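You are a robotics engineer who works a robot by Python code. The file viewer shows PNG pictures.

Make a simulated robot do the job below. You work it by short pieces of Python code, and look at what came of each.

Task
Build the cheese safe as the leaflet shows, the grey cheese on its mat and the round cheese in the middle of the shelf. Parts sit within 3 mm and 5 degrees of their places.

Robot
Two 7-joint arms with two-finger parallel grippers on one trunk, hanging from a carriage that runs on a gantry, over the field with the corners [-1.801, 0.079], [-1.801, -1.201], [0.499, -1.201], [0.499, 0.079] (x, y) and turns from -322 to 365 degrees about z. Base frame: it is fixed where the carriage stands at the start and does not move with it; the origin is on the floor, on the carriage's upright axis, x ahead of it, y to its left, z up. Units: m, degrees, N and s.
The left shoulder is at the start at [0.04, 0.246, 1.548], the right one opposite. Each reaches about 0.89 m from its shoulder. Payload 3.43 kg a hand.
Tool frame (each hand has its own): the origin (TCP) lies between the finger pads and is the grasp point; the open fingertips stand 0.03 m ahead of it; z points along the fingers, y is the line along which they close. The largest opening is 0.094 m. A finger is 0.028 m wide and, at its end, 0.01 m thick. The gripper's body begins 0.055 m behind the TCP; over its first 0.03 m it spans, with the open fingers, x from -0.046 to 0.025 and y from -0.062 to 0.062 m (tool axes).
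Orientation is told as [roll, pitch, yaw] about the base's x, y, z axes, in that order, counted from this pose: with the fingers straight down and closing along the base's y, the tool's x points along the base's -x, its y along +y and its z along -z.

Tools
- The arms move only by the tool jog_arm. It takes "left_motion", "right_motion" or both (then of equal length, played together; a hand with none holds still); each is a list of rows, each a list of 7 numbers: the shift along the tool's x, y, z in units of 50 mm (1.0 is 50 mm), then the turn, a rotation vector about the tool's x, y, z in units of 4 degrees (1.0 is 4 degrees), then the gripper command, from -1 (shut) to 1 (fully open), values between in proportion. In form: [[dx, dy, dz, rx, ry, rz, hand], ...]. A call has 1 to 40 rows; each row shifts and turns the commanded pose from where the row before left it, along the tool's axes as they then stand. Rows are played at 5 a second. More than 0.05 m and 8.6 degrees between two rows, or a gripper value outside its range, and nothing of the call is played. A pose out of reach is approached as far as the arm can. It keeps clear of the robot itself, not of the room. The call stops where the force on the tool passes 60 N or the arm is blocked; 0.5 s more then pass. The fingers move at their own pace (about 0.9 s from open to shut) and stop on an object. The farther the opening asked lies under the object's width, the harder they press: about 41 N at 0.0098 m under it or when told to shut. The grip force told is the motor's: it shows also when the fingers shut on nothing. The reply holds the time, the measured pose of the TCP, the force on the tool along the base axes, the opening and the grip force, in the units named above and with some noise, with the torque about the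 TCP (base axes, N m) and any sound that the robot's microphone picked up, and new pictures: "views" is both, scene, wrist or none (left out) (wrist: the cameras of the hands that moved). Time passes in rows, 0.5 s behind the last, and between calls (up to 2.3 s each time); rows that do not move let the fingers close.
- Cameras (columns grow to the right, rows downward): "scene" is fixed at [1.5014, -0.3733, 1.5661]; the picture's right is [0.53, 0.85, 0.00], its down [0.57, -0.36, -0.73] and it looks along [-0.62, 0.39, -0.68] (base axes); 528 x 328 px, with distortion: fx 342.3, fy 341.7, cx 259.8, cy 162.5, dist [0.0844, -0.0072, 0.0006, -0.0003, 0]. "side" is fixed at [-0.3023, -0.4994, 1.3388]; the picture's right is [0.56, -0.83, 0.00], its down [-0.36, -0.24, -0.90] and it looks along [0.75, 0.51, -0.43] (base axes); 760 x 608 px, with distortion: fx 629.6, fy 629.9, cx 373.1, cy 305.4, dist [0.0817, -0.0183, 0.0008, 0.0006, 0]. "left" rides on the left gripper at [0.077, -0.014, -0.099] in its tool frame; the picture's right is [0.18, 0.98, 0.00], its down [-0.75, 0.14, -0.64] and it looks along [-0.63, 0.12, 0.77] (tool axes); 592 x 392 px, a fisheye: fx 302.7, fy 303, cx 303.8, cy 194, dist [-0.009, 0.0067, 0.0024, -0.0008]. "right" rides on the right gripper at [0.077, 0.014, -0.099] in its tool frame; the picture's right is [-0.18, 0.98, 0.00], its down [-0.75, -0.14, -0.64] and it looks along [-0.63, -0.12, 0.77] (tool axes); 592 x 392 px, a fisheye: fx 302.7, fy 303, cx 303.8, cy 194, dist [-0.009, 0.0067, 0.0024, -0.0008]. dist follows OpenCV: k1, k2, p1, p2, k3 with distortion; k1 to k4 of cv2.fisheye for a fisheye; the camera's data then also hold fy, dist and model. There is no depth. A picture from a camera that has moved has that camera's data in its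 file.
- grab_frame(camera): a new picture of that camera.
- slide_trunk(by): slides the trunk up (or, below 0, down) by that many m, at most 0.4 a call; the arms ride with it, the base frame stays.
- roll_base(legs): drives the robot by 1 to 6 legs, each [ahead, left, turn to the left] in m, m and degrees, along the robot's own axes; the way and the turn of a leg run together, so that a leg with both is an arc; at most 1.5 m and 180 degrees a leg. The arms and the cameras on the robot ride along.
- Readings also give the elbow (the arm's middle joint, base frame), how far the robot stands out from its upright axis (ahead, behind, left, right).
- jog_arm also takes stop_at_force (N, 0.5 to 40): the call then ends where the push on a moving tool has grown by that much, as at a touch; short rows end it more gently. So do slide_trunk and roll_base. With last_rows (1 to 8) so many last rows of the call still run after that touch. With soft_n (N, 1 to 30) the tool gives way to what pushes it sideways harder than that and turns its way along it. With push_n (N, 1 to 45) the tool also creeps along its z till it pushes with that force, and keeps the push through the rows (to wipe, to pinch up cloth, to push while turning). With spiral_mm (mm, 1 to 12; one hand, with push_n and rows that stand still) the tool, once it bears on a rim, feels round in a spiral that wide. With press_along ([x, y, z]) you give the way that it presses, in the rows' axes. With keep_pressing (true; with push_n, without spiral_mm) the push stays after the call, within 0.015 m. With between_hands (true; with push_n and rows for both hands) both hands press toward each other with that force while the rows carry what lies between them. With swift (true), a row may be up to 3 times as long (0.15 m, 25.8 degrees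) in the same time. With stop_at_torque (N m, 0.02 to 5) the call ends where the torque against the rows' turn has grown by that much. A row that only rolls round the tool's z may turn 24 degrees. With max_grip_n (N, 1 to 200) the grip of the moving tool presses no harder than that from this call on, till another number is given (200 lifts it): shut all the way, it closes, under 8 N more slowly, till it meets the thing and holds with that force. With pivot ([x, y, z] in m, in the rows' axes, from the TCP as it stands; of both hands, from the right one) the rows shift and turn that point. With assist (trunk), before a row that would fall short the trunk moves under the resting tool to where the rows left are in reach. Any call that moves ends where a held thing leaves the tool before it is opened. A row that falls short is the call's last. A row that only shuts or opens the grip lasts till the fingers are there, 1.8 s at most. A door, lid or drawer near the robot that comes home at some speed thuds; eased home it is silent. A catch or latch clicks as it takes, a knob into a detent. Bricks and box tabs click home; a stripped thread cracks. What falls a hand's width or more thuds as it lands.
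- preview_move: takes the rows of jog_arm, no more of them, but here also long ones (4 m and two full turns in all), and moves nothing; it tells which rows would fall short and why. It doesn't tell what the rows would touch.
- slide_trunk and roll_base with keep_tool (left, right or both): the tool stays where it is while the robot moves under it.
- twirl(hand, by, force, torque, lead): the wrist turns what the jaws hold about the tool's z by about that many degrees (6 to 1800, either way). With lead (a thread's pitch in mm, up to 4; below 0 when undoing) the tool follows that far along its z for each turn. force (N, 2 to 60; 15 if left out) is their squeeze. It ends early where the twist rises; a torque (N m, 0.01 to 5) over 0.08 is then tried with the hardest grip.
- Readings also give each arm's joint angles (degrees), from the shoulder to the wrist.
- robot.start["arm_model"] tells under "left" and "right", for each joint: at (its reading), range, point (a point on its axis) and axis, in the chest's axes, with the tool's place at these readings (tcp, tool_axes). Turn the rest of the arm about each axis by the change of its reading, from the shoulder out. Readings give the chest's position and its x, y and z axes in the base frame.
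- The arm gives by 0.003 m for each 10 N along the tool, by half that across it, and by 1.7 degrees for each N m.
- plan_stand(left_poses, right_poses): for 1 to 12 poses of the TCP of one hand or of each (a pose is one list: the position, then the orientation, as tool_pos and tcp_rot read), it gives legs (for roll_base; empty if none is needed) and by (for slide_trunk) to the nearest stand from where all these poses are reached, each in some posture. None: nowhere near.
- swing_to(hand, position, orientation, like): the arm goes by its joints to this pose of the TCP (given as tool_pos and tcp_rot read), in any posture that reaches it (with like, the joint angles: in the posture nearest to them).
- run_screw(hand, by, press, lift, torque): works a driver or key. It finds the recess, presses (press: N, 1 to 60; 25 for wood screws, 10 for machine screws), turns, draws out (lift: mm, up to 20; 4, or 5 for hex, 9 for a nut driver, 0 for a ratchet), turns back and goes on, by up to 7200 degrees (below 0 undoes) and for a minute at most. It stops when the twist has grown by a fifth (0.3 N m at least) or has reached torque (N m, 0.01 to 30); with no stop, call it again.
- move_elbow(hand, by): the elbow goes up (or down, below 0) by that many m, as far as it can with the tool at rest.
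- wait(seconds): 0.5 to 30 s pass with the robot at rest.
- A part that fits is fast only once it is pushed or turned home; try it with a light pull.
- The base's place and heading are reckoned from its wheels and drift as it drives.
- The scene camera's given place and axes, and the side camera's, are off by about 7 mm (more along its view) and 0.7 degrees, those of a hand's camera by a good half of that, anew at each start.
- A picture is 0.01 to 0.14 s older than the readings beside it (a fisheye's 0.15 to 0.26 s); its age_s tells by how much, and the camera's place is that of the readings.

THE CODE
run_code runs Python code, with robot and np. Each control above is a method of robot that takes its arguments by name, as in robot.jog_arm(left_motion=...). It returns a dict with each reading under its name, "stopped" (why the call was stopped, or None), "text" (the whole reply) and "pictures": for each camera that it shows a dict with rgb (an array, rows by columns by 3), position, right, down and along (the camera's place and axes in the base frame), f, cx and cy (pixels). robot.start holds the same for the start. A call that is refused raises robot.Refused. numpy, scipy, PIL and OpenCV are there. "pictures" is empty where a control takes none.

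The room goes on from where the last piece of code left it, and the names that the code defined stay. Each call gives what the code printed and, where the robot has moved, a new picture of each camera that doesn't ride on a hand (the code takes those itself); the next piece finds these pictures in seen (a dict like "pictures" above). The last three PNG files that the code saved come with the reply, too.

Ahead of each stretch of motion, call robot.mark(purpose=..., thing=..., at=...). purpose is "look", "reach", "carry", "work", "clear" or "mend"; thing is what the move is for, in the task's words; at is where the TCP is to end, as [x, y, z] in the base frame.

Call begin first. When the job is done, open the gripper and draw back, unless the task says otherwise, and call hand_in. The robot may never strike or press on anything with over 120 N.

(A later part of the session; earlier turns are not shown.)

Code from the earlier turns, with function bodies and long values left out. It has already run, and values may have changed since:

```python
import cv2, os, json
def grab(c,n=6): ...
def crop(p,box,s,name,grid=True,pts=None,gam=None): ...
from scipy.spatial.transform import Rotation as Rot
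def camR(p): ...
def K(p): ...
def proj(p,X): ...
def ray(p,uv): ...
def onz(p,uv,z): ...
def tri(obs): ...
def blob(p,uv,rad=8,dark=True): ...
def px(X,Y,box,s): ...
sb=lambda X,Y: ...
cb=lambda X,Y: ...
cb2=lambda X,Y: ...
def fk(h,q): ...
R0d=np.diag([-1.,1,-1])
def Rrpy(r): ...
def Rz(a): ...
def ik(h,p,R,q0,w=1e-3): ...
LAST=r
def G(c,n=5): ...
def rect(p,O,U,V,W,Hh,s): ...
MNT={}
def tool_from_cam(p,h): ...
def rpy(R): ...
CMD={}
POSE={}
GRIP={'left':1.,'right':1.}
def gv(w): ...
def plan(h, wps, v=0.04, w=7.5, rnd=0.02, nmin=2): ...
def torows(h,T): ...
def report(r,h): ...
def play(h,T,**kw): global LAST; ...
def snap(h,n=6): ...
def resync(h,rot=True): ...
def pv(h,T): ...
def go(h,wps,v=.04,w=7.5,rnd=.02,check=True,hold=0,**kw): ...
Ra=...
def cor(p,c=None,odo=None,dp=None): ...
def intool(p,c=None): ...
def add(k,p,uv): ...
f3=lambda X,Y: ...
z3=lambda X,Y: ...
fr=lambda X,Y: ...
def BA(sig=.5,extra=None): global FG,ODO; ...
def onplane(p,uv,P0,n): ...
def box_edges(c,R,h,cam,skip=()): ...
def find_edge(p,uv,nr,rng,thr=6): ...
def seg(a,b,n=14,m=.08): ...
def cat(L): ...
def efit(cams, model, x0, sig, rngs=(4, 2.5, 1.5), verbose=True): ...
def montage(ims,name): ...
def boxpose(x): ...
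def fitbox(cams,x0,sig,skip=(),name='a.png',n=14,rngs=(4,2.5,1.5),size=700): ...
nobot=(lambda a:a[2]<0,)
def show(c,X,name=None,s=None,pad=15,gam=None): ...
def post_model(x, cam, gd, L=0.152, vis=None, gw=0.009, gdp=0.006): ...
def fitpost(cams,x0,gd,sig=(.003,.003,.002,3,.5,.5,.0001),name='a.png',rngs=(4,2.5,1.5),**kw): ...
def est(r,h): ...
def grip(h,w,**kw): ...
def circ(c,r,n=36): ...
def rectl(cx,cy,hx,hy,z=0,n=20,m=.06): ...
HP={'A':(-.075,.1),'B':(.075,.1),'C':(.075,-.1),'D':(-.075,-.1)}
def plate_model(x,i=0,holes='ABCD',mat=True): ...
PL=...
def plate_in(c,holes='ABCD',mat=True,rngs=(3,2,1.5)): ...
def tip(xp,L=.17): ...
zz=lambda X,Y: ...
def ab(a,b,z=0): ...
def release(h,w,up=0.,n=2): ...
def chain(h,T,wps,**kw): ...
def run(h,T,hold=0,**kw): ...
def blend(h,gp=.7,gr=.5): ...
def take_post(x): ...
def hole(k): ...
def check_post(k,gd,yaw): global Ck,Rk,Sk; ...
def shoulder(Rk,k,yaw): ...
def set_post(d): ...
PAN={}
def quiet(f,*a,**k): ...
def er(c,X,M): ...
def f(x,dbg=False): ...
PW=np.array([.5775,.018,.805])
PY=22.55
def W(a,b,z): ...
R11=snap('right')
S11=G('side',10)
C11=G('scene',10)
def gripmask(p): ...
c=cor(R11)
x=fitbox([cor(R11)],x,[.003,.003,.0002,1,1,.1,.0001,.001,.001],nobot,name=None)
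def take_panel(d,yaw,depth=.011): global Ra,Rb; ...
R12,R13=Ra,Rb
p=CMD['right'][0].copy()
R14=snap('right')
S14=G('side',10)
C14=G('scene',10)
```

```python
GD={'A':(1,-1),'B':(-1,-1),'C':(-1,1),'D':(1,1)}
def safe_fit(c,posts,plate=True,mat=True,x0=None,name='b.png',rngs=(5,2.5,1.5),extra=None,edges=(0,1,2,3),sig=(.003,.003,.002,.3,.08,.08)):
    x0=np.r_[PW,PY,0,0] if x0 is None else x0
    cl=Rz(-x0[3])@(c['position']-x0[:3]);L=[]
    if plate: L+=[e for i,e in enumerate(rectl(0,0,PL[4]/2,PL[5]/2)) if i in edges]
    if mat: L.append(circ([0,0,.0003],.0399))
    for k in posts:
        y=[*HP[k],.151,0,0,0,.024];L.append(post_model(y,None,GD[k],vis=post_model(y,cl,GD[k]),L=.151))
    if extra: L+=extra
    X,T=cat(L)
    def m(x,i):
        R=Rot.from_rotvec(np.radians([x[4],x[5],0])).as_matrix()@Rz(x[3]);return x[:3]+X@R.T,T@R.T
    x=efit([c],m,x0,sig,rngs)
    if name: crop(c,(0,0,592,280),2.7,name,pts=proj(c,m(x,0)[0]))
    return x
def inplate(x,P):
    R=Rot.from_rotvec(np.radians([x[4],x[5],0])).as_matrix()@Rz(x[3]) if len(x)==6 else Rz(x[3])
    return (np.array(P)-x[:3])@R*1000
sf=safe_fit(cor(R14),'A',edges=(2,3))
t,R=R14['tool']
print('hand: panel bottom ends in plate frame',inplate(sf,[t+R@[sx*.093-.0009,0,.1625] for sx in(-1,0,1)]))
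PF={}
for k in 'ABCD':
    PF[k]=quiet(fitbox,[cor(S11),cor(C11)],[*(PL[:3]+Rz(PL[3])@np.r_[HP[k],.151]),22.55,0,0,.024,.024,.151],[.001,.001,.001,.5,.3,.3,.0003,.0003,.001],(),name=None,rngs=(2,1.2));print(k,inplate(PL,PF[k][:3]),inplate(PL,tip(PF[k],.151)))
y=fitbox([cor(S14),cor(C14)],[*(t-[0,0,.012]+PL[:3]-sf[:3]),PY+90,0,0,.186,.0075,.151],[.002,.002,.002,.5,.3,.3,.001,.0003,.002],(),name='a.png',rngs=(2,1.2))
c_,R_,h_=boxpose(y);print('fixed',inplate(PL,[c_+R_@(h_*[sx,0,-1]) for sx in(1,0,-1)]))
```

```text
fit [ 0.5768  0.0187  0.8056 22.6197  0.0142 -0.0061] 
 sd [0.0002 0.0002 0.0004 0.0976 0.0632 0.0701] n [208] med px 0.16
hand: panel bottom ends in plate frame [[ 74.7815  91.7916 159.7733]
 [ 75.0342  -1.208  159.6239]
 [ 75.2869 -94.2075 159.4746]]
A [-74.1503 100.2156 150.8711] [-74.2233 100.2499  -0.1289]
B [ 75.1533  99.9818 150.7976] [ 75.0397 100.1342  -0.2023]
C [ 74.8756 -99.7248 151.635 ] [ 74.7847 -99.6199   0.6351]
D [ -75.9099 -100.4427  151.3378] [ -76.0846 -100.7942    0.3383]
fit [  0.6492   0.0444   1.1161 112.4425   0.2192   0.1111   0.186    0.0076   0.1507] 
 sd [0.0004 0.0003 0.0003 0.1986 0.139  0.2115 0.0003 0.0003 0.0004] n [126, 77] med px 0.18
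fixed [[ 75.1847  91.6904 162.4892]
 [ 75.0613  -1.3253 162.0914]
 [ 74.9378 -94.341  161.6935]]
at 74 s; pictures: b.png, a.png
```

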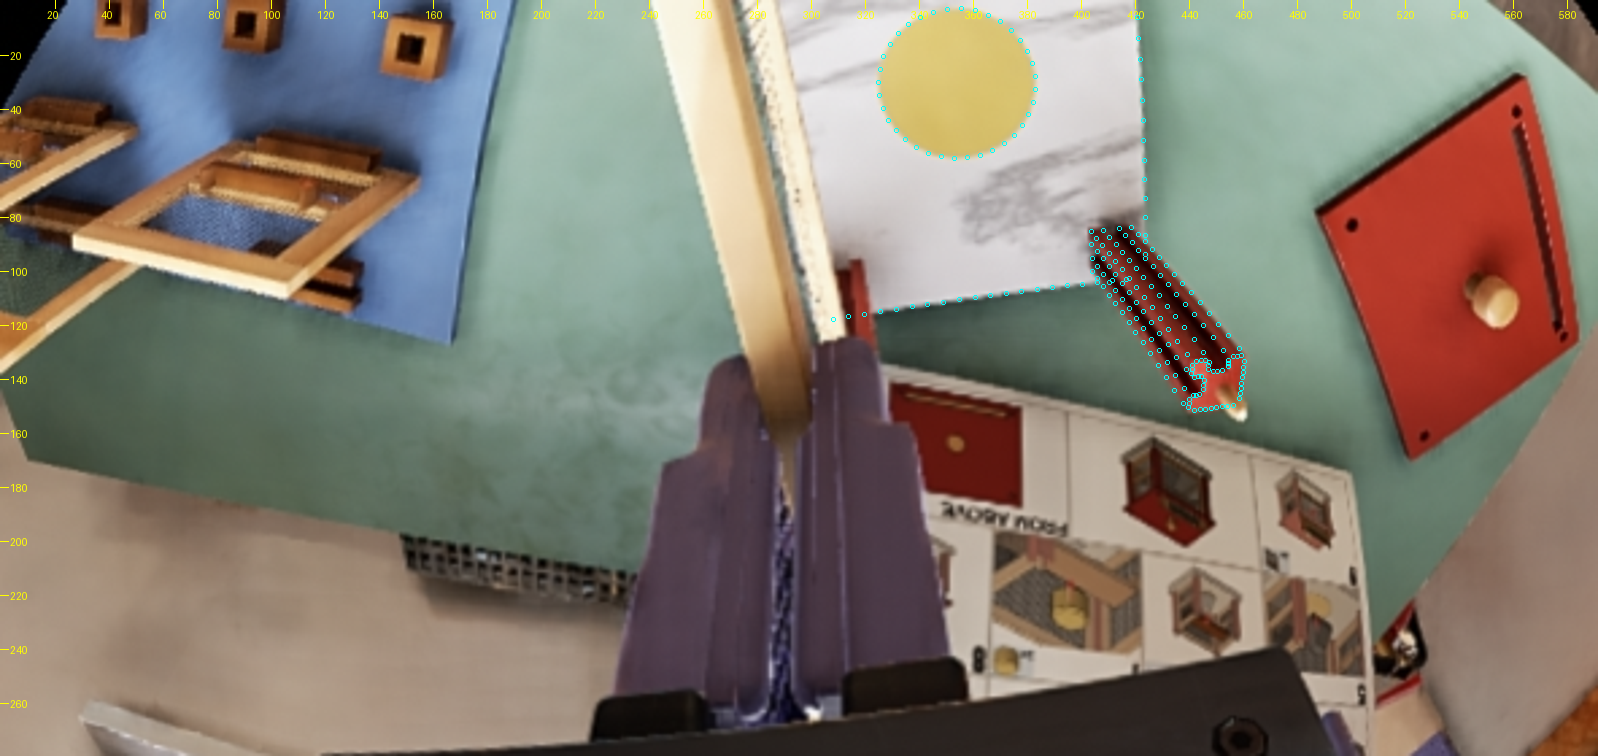

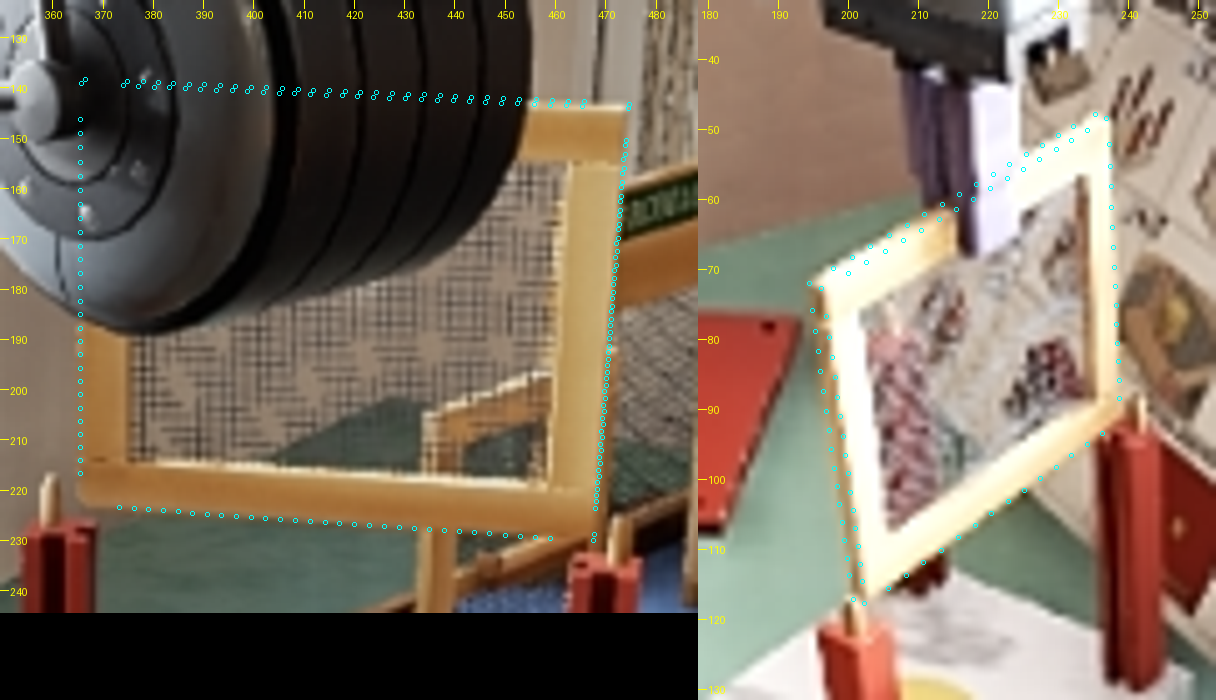

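```python
def slide_in(d,dn,dyaw=0,F=6,first=5,h='right'):
    p,R=CMD[h];p=p.copy();z0=POSE[h][0][2];R2=Rz(dyaw)@R;g=GRIP[h]
    zs=[first/2,first]+list(np.arange(first+3,first+16,3.));zs+=list(np.linspace(zs[-1],dn+4,int(np.ceil((dn+4-zs[-1])/6.5))+1)[1:])
    T=[(p+ab(-d[0]*min(1,z/first),-d[1]*min(1,z/first),-z),R2,g) for z in zs]
    r=run(h,T,stop_at_force=F);print('down',(z0-POSE[h][0][2])*1000,'of',dn);return r
blend('right',.5,.3)
r=slide_in([0,-1.35],161,dyaw=-.03)
R15=snap('right');crop(R15,(0,0,592,300),2.7,'b.png')
```

```text
t=81.7 right pos [0.6453 0.0461 0.9667] rpy [ -0.37  -0.07 112.39] err mm [-0.7 -1.1  3.8] F [0.5, 0.0, 0.9] T [0.0, -0.01, 0.01] open 0.0067 40.8 
   q [64.0, 22.6, -118.5, 94.9, -52.9, -27.2, 129.8] elb [0.8825, 0.0139, 1.3936] trunk 0.0 stopped stopped in row 30 (right hand): the force on the tool changed by as much as was asked; the commanded pose now lies on the row's line, as far along as the tool got ["right joints allow a turn about the tool's z of: [250.0, -320.0]", "stopped in row 30 (right hand): the force on the tool changed by as much as was asked; the commanded pose now lies on the row's line, as far along as the tool got"]
down 161.05470127839072 of 161
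at 82 s; pictures: scene, side, b.png
```

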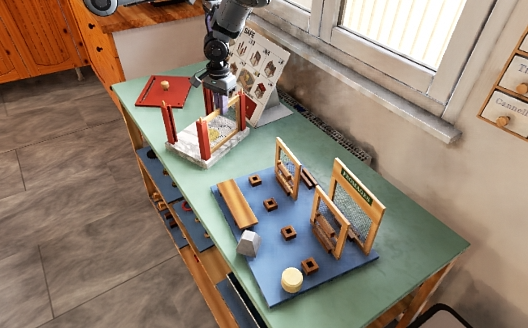

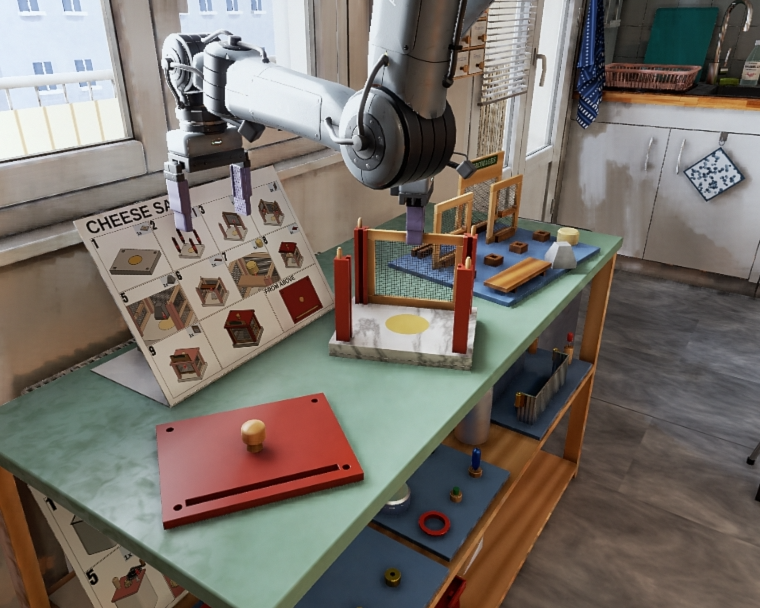

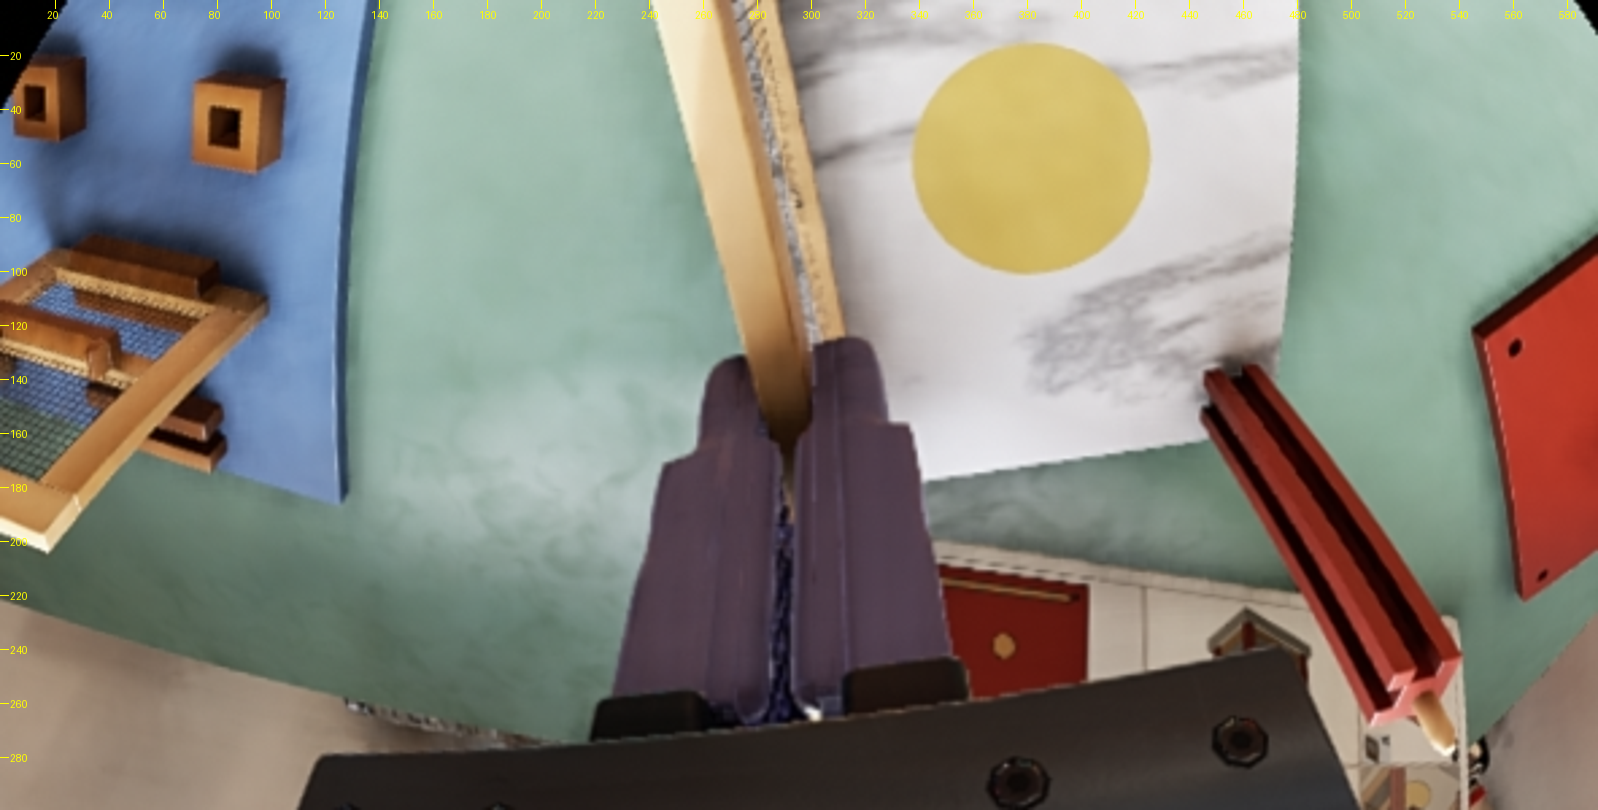

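```python
blend('right',1,.4)
p=CMD['right'][0].copy();s1=np.array([.925,.109]);s2=np.array([1.143,.078])
wps=[(np.r_[p[:2],1.02],None,None),(np.r_[s1,1.02],172,None),(np.r_[s1,.952],172,None),(np.r_[s1,1.13],172,None),(W(0.03,.13,1.15),PY+180,None),(W(0,.1,1.135),PY+180,None),(W(0,.1,.968),None,None),(W(0,.1,1.02),None,None)]
T=plan('right',wps,v=.05,w=12,rnd=0);print(len(T),pv('right',T))
wps+=[(np.r_[s2,1.02],172,None),(np.r_[s2,.952],172,None),(np.r_[s2,1.0],172,None),([.9,0,1.06],90,None),(W(.1,-.15,1.15),PY,None),(W(0,-.1,1.135),PY,None),(W(0,-.1,.968),None,None)]
T=plan('right',wps,v=.08,w=20,rnd=0);print(len(T),pv('right',T))
```

```text
27 every row is in reach
38 right hand would fall short: row 32, 33, 34, 35, 36, 37, 38 (row 32: joint 7 at its end (1 is at the shoulder); short by 0.017 m and 6.0 degrees; another posture of the arm reaches the last pose; with assist the robot looks for a place from which the rows are in reach)
at 82 s; pictures: scene, side
```

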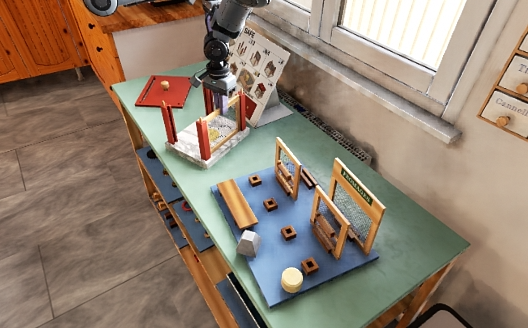

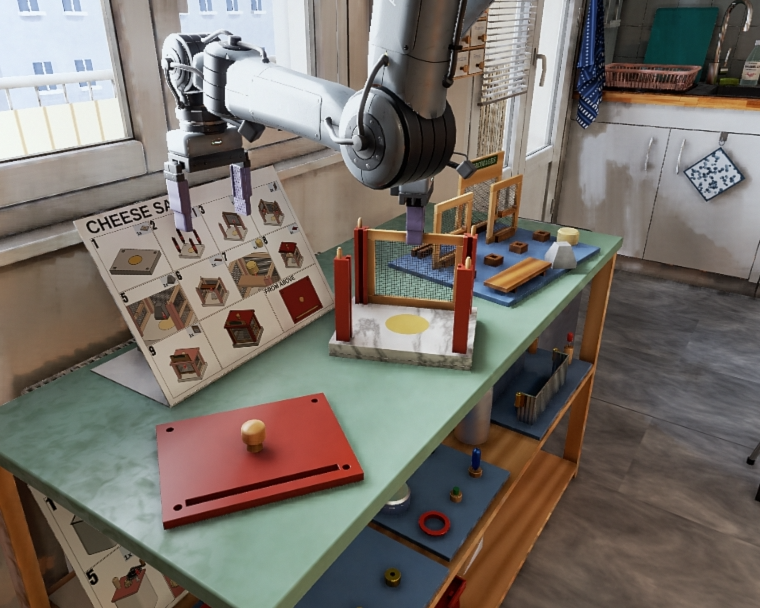

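```python
robot.mark(purpose='clear',thing='back panel',at=[float(p[0]),float(p[1]),1.02])
run('right',release('right',.04,0,1))
robot.mark(purpose='reach',thing='first side panel',at=[float(s1[0]),float(s1[1]),.952])
go('right',[(np.r_[p[:2],1.02],None,None),(np.r_[s1-[.04,.01],1.02],168,None),(np.r_[s1,1.0],171.9,.045)],v=.045,rnd=.012,hold=2)
R16=snap('right');S16=G('side',10);C16=G('scene',10)
crop(R16,(0,0,592,300),2.7,'b.png')
x=fitbox([cor(R16)],np.r_[s1,.9417,-8,0,0,.136,.0075,.151],[.003,.003,.002,1,1,.1,.0003,.0005,.001],nobot,name='a.png',size=1100,rngs=(6,3,1.5));print('panel-tool',POSE['right'][1].T@(x[:3]-POSE['right'][0])*1000)
```

```text
t=82.6 right pos [0.646  0.0471 0.9667] rpy [ -0.35  -0.11 112.35] err mm [0.7 1.1 0. ] F [-0.5, -1.0, 1.1] T [0.0, 0.02, -0.01] open 0.0399 0.0 
   q [64.0, 22.6, -118.4, 94.7, -52.9, -27.1, 129.6] elb [0.8825, 0.0139, 1.3936] trunk 0.0 stopped None ["right joints allow a turn about the tool's z of: [250.0, -320.0]"]
t=85.7 right pos [0.925  0.1097 0.9986] rpy [ -0.08  -0.35 171.77] err mm [ 0.   0.7 -1.4] F [0.5, -0.7, 0.1] T [-0.01, -0.03, 0.0] open 0.0451 0.0 
   q [75.4, 51.2, -124.1, 85.7, -43.7, -5.8, 35.7] elb [1.0187, -0.0673, 1.4741] trunk 0.0 stopped None ["right joints allow a turn about the tool's z of: [150.0, -210.0]"]
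fit [ 0.9234  0.1097  0.9422 -8.207   0.7905  0.0195  0.136   0.0076  0.151 ] 
 sd [0.0002 0.0001 0.0005 0.0736 0.1459 0.1002 0.0003 0.0001 0.001 ] n [102] med px 0.2
panel-tool [-1.3266  0.2437 56.4721]
at 86 s; pictures: scene, side, b.png, a.png
```

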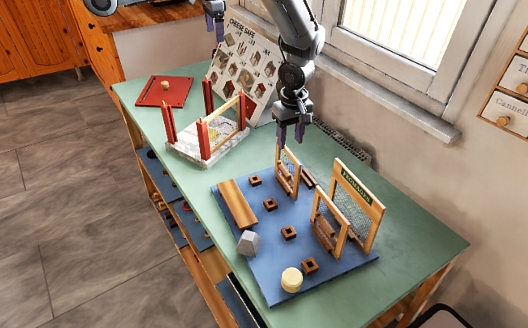

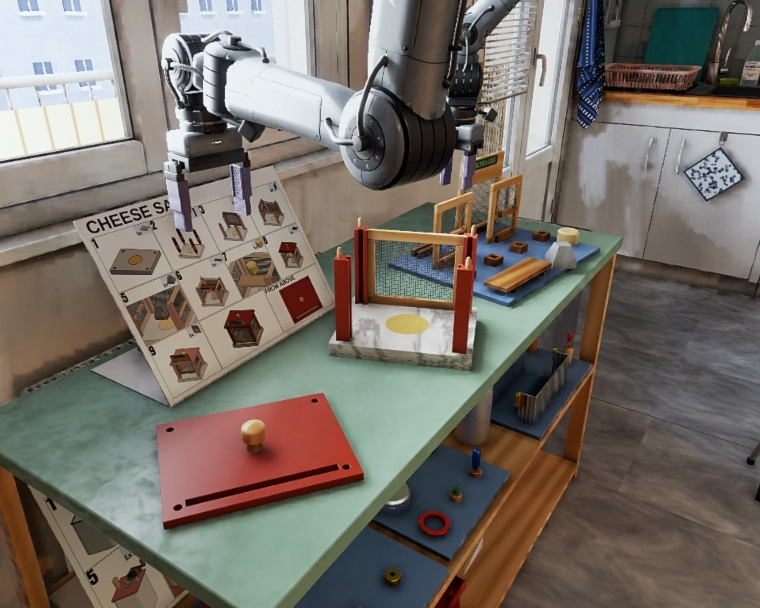

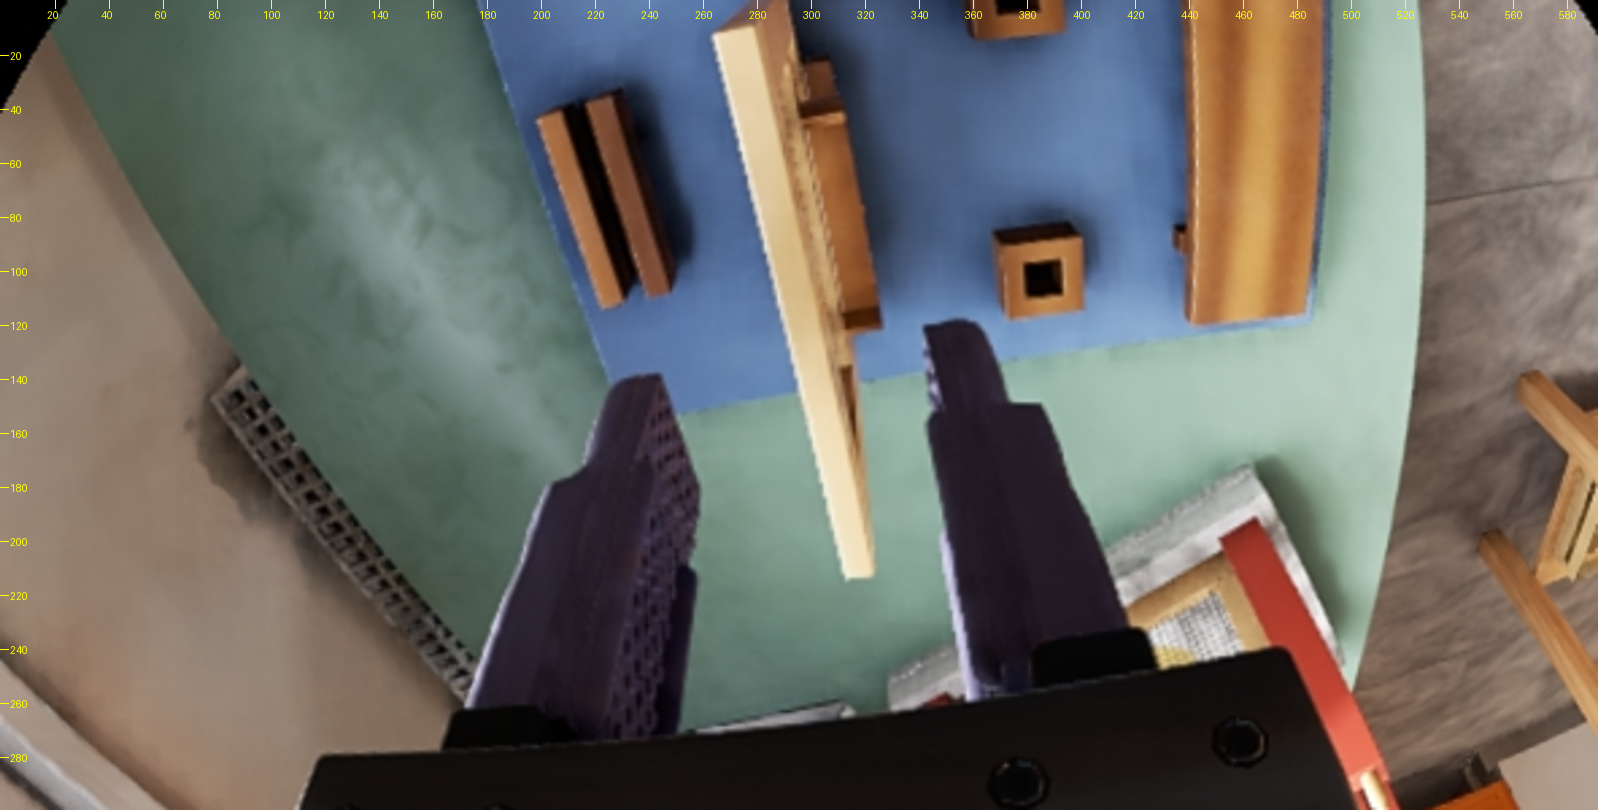

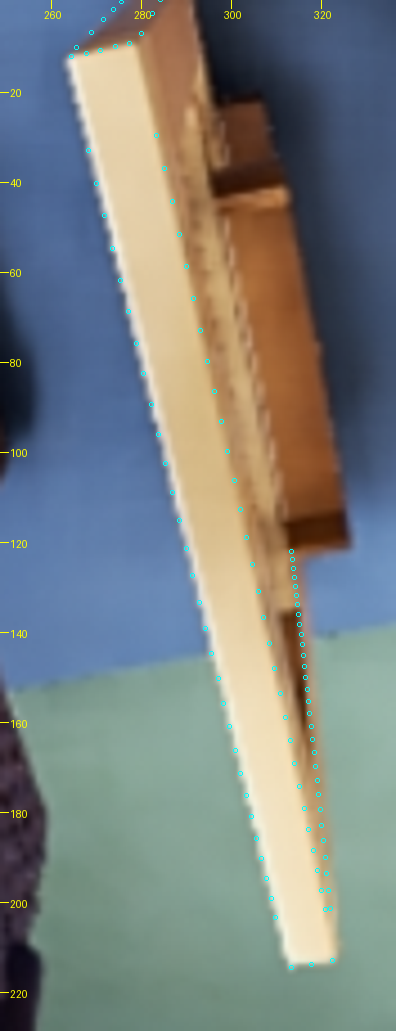

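```python
take_panel([-1.3,.25,56.5],171.85,depth=.0105)
R17,R18=Ra,Rb
assert .005<LAST['right_opening']<.009
robot.mark(purpose='carry',thing='first side panel',at=[*map(float,W(0,.1,.967))])
blend('right',.5,.3)
p=CMD['right'][0].copy()
go('right',[(np.r_[p[:2],1.0],None,None),([.78,.11,1.155],190,None),(W(0,.1,1.155),PY+180,None),(W(0,.1,1.128),PY+180,None)],v=.035,rnd=.012,hold=2)
R19=snap('right');S19=G('side',10);C19=G('scene',10)
sf=safe_fit(cor(R19),'D',edges=(0,3))
t,R=R19['tool']
print('hand: panel bottom ends in plate frame',inplate(sf,[t+R@[sx*.068,0,.1615] for sx in(-1,0,1)]))
y=fitbox([cor(S19),cor(C19)],[*(t-[0,0,.0105]+PL[:3]-sf[:3]),PY,0,0,.136,.0075,.151],[.002,.002,.002,.5,.3,.3,.0005,.0003,.001],(),name='a.png',rngs=(2,1.2))
c_,R_,h_=boxpose(y);print('fixed',inplate(PL,[c_+R_@(h_*[sx,0,-1]) for sx in(-1,0,1)]))
```

```text
t=87.5 right pos [0.9236 0.1109 0.9534] rpy [  0.18   0.16 171.71] err mm [0.2 1.4 0.4] F [0.5, 0.8, -0.2] T [-0.01, 0.01, 0.0] open 0.039 0.0 
   q [69.2, 46.1, -123.7, 77.3, -39.9, -4.6, 34.6] elb [0.9971, -0.0524, 1.4432] trunk 0.0 stopped None ["right joints allow a turn about the tool's z of: [160.0, -220.0]"]
t=88.5 right pos [0.9236 0.1109 0.9534] rpy [  0.18   0.16 171.71] err mm [0.3 1.4 0.4] F [0.0, -0.9, 0.8] T [-0.01, 0.0, 0.02] open 0.007 40.8 
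   q [69.2, 46.1, -123.7, 77.3, -39.9, -4.6, 34.6] elb [0.9971, -0.0524, 1.4432] trunk 0.0 stopped None ["right joints allow a turn about the tool's z of: [160.0, -220.0]"]
t=92.4 right pos [0.5403 0.1088 1.1291] rpy [  -0.25   -0.16 -157.32] err mm [ 1.2 -1.5  1.1] F [0.3, 0.4, -0.1] T [0.0, 0.0, -0.04] open 0.0069 40.9 
   q [84.0, 7.9, -111.5, 99.6, -68.6, -9.7, 61.0] elb [0.8029, 0.0759, 1.4987] trunk 0.0 stopped None ["right joints allow a turn about the tool's z of: [110.0, -250.0]"]
fit [ 0.5773  0.0175  0.8071 22.5468  0.0337 -0.0224] 
 sd [0.0002 0.0003 0.0004 0.1022 0.074  0.0623] n [206] med px 0.19
hand: panel bottom ends in plate frame [[-67.502   99.1689 160.6336]
 [  0.4975  99.3242 160.4023]
 [ 68.4969  99.4796 160.1711]]
fit [ 0.5431  0.1087  1.1171 22.7784  0.1193  0.1341  0.1356  0.0074  0.1506] 
 sd [0.0005 0.0004 0.0005 0.1444 0.2001 0.2239 0.0005 0.0002 0.0006] n [110, 68] med px 0.31
fixed [[-66.2317  98.24   163.3365]
 [  1.5467  98.5475 163.2448]
 [ 69.325   98.8551 163.1532]]
at 92 s; pictures: scene, side, b.png, a.png
```

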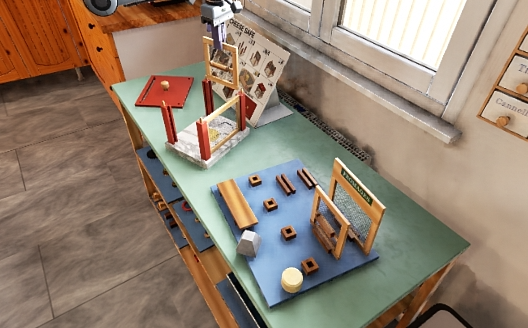

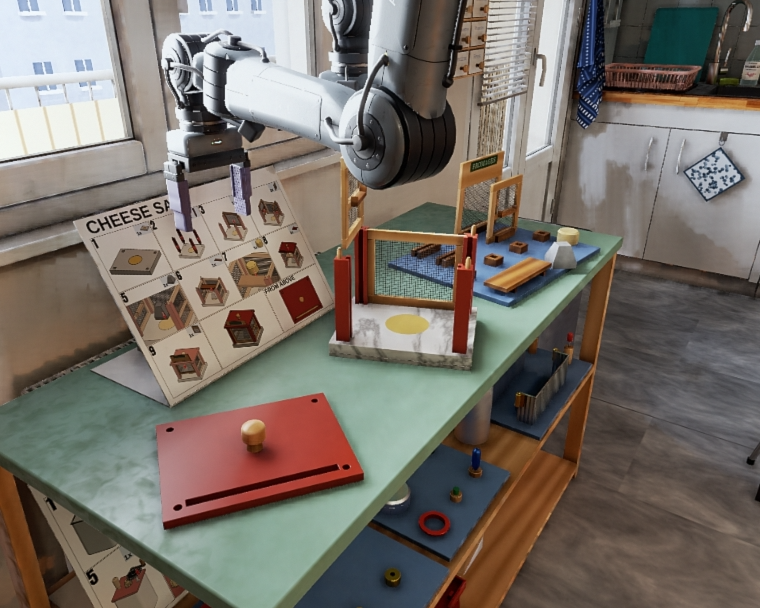

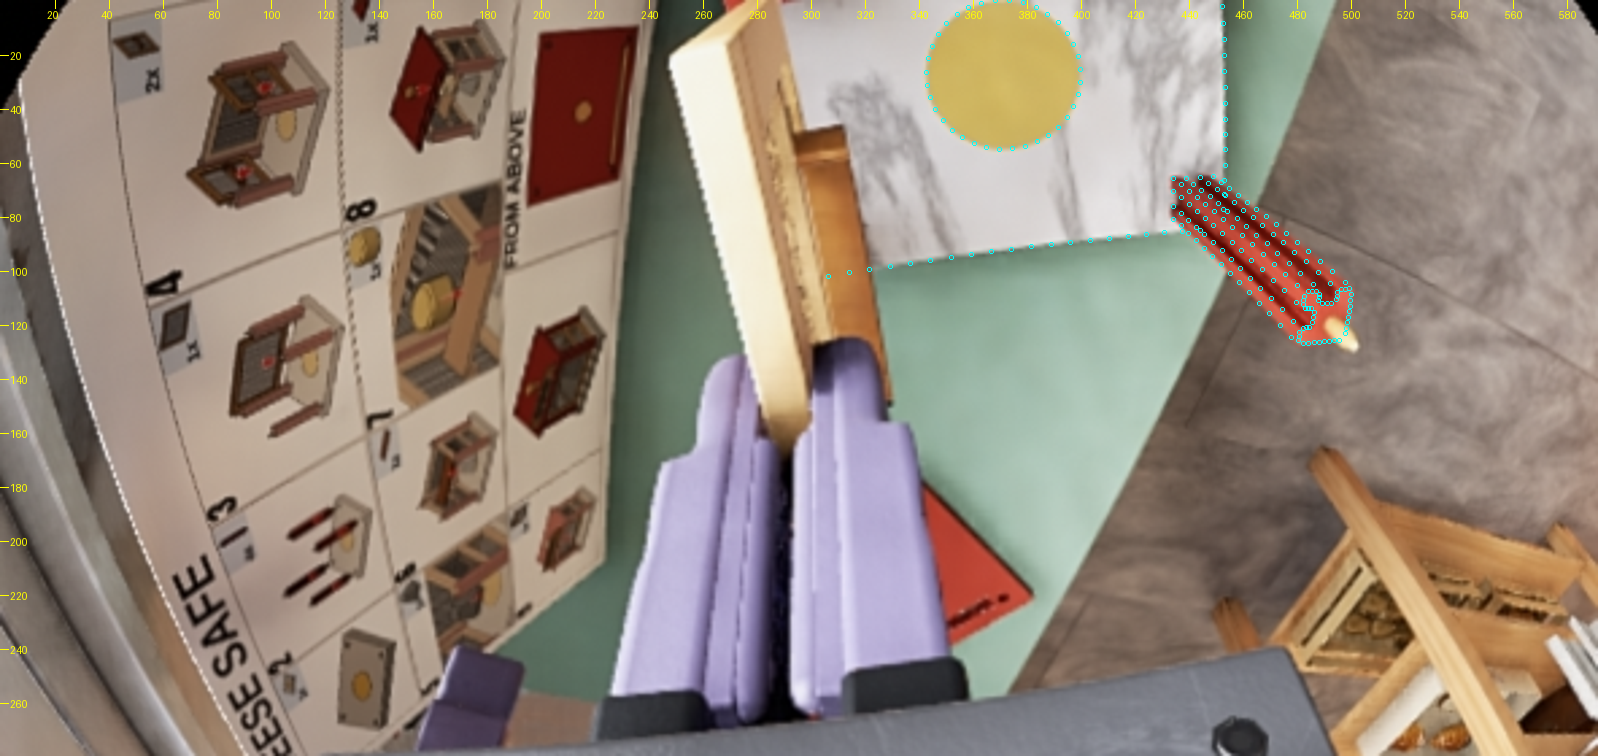

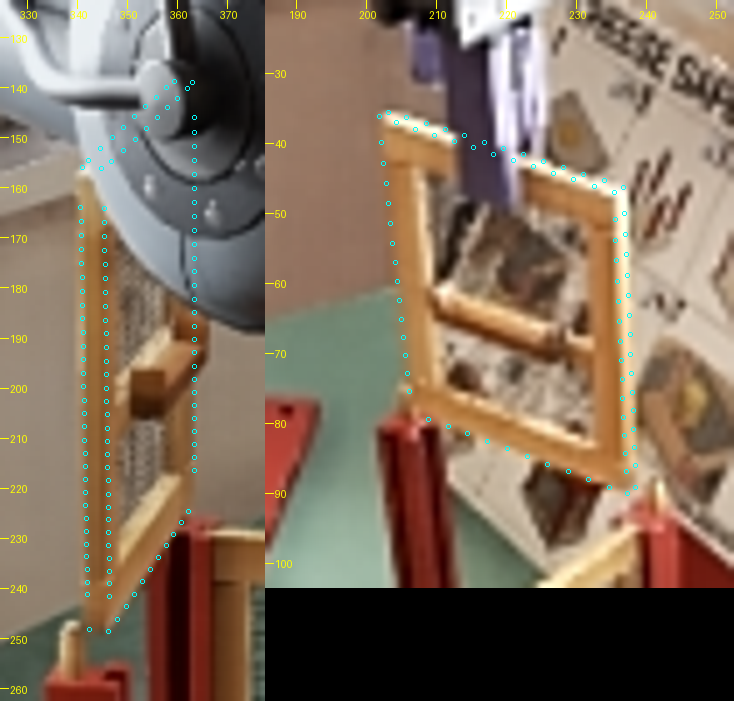

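```python
def inhand_panel(P_,L,Hh=.151,depth=.0105):
    q=dict(P_);q['tool']=(np.zeros(3),R0d)
    return fitbox([cor(q)],[0,0,-depth,0,0,0,L,.0075,Hh],[.002,.001,.0005,.5,.3,.15,.0001,.0003,.0001],(),name=None,rngs=(4,2,1.5))
ih=inhand_panel(R19,.136)
ex=float(np.clip(-ih[0]*1000,-1.5,1.5));print('in-hand along a',ex)
blend('right',.5,.3)
r=slide_in([.6*(.5+ex)+.4*1.0,-1.2],162,dyaw=-.18)
R20=snap('right');crop(R20,(0,0,592,300),2.7,'b.png')
```

```text
fit [-0.0014 -0.0014 -0.0105 -2.0917 -0.1143 -0.1991  0.136   0.0075  0.151 ] 
 sd [0.0001 0.0002 0.0005 0.2443 0.0996 0.185  0.0001 0.0002 0.0001] n [64] med px 0.87
in-hand along a 1.3717762899435137
t=100.3 right pos [0.5389 0.1095 0.968 ] rpy [  -0.25   -0.13 -157.79] err mm [ 1.  -0.6  5.4] F [-0.3, 0.8, -1.1] T [-0.02, -0.03, 0.01] open 0.0069 41.2 
   q [67.5, 1.3, -121.7, 75.4, -53.4, -14.3, 46.3] elb [0.7616, 0.0534, 1.4023] trunk -0.001 stopped stopped in row 30 (right hand): the force on the tool changed by as much as was asked; the commanded pose now lies on the row's line, as far along as the tool got ["right joints allow a turn about the tool's z of: [290.0, -230.0]", "stopped in row 30 (right hand): the force on the tool changed by as much as was asked; the commanded pose now lies on the row's line, as far along as the tool got"]
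down 161.10830541783548 of 162
at 100 s; pictures: scene, side, b.png
```

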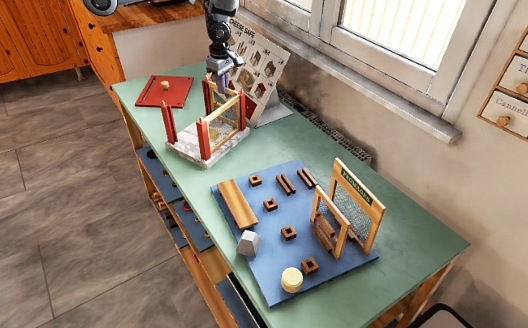

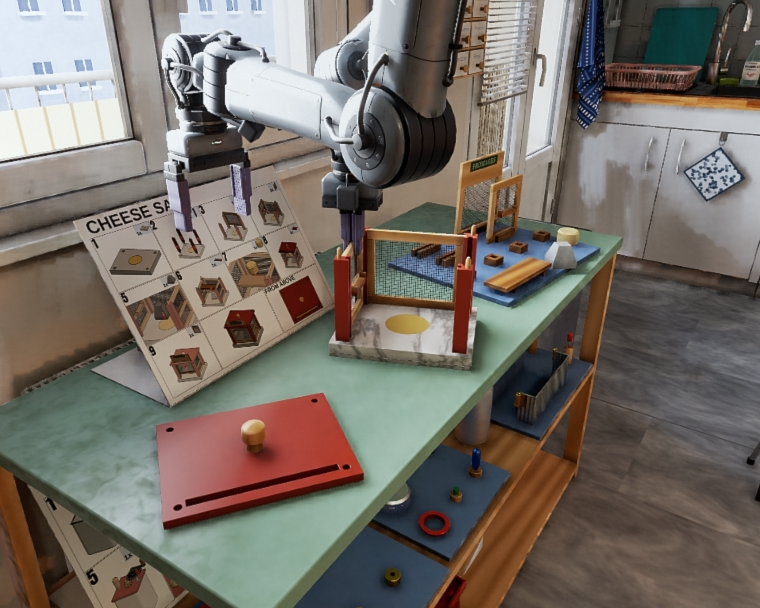

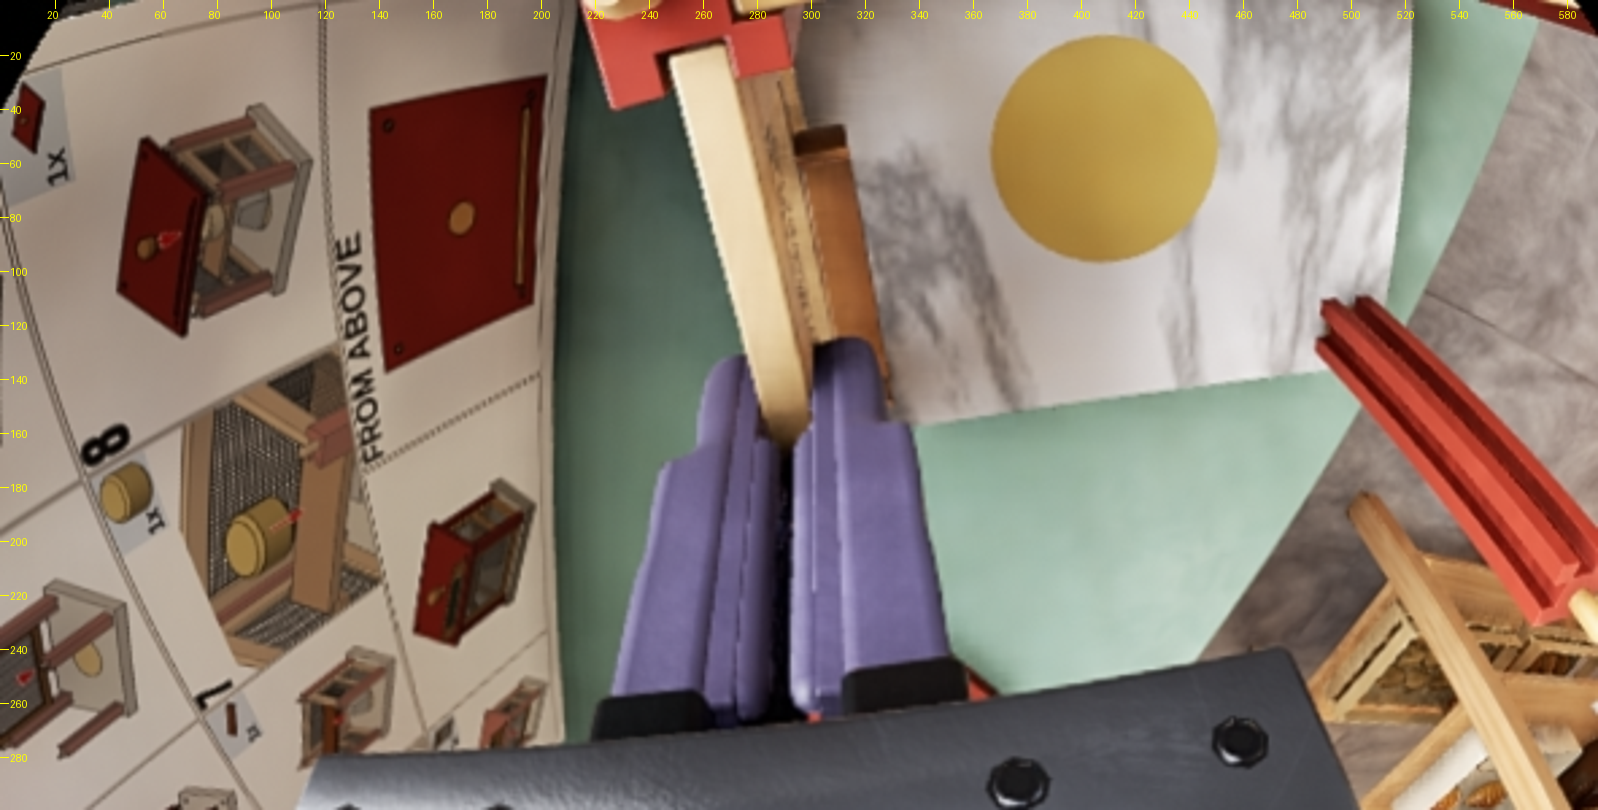

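```python
blend('right',1,.4)
p=CMD['right'][0].copy()
base=[(np.r_[p[:2],1.03],None,None),(np.r_[s2,1.03],172,None),(np.r_[s2,.952],172,None),(np.r_[s2,1.0],172,None)]
for ys in((185,280,375),(160,90,30)):
    wps=base+[([1.04,.03,1.03],ys[0],None),([.88,-.01,1.09],ys[1],None),([.74,-.05,1.155],ys[2],None),(W(0,-.1,1.155),PY,None),(W(0,-.1,.968),None,None),(W(0,-.1,1.03),None,None)]
    T=plan('right',wps,v=.06,w=16,rnd=0);print(ys,len(T),pv('right',T))
```

```text
(185, 280, 375) 36 every row is in reach
(160, 90, 30) 32 right hand would fall short: row 23, 24, 25, 26, 27, 28, 29, 30, 31, 32 (row 23: joint 5, 7 at its end (1 is at the shoulder); short by 0.009 m and 3.0 degrees; another posture of the arm reaches the last pose; with assist the robot looks for a place from which the rows are in reach)
at 100 s; pictures: scene, side
```

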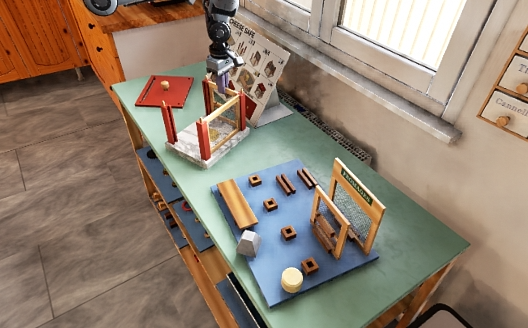

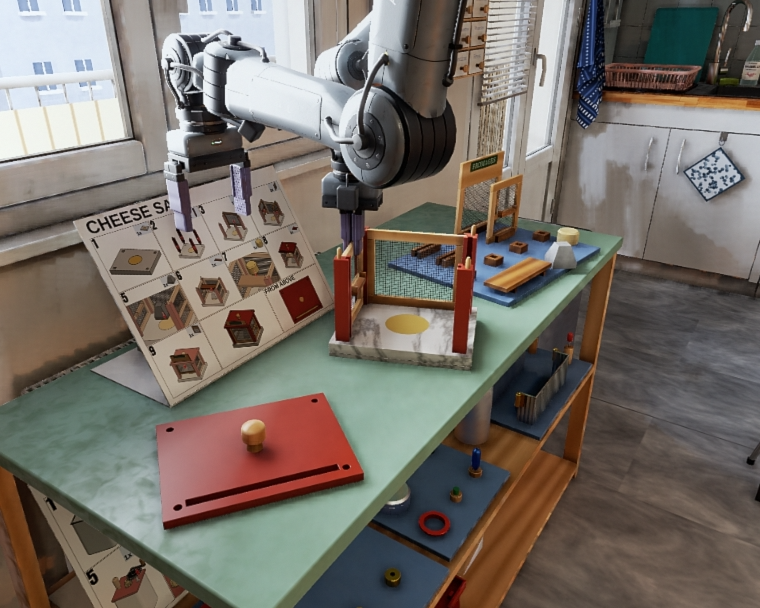

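```python
robot.mark(purpose='clear',thing='first side panel',at=[float(p[0]),float(p[1]),1.03])
run('right',release('right',.04,0,1))
R21=snap('right')
robot.mark(purpose='reach',thing='second side panel',at=[float(s2[0]),float(s2[1]),.952])
go('right',[(np.r_[p[:2],1.03],None,None),(np.r_[s2-[.04,-.003],1.03],173,None),(np.r_[s2,1.0],171.8,.045)],v=.045,rnd=.012,hold=2)
R22=snap('right');S22=G('side',10);C22=G('scene',10)
crop(R22,(0,0,592,300),2.7,'b.png')
x=fitbox([cor(R22)],np.r_[s2,.9425,-8.2,0,0,.136,.0075,.151],[.003,.003,.002,1,1,.1,.0003,.0005,.001],nobot,name='a.png',size=1100,rngs=(6,3,1.5));d=POSE['right'][1].T@(x[:3]-POSE['right'][0])*1000;print('panel-tool',d)
```

```text
t=101.8 right pos [0.5391 0.1094 0.9676] rpy [  -0.22   -0.13 -157.78] err mm [ 0.2 -0.1 -0.4] F [0.2, -0.5, 0.0] T [0.0, 0.05, -0.02] open 0.0398 0.1 
   q [67.4, 1.3, -121.7, 75.3, -53.4, -14.3, 46.2] elb [0.7616, 0.0534, 1.4023] trunk -0.001 stopped None ["right joints allow a turn about the tool's z of: [290.0, -230.0]"]
t=105.7 right pos [1.1415 0.0791 0.9997] rpy [ -0.03   0.28 172.01] err mm [-1.5  1.1 -0.3] F [-0.5, 0.2, -0.1] T [0.02, 0.0, 0.02] open 0.0448 0.1 
   q [69.4, 58.6, -121.7, 56.9, -41.4, 14.5, 8.9] elb [1.0381, -0.1072, 1.4633] trunk -0.001 stopped None ["right joints allow a turn about the tool's z of: [190.0, -190.0]"]
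fit [ 1.143   0.0789  0.9408 -8.2373  1.9601 -0.0106  0.1359  0.0094  0.151 ] 
 sd [0.0002 0.0001 0.0006 0.0867 0.132  0.0989 0.0003 0.0001 0.001 ] n [99] med px 0.22
panel-tool [ 1.2169 -0.005  58.9037]
at 106 s; pictures: scene, side, b.png, a.png
```

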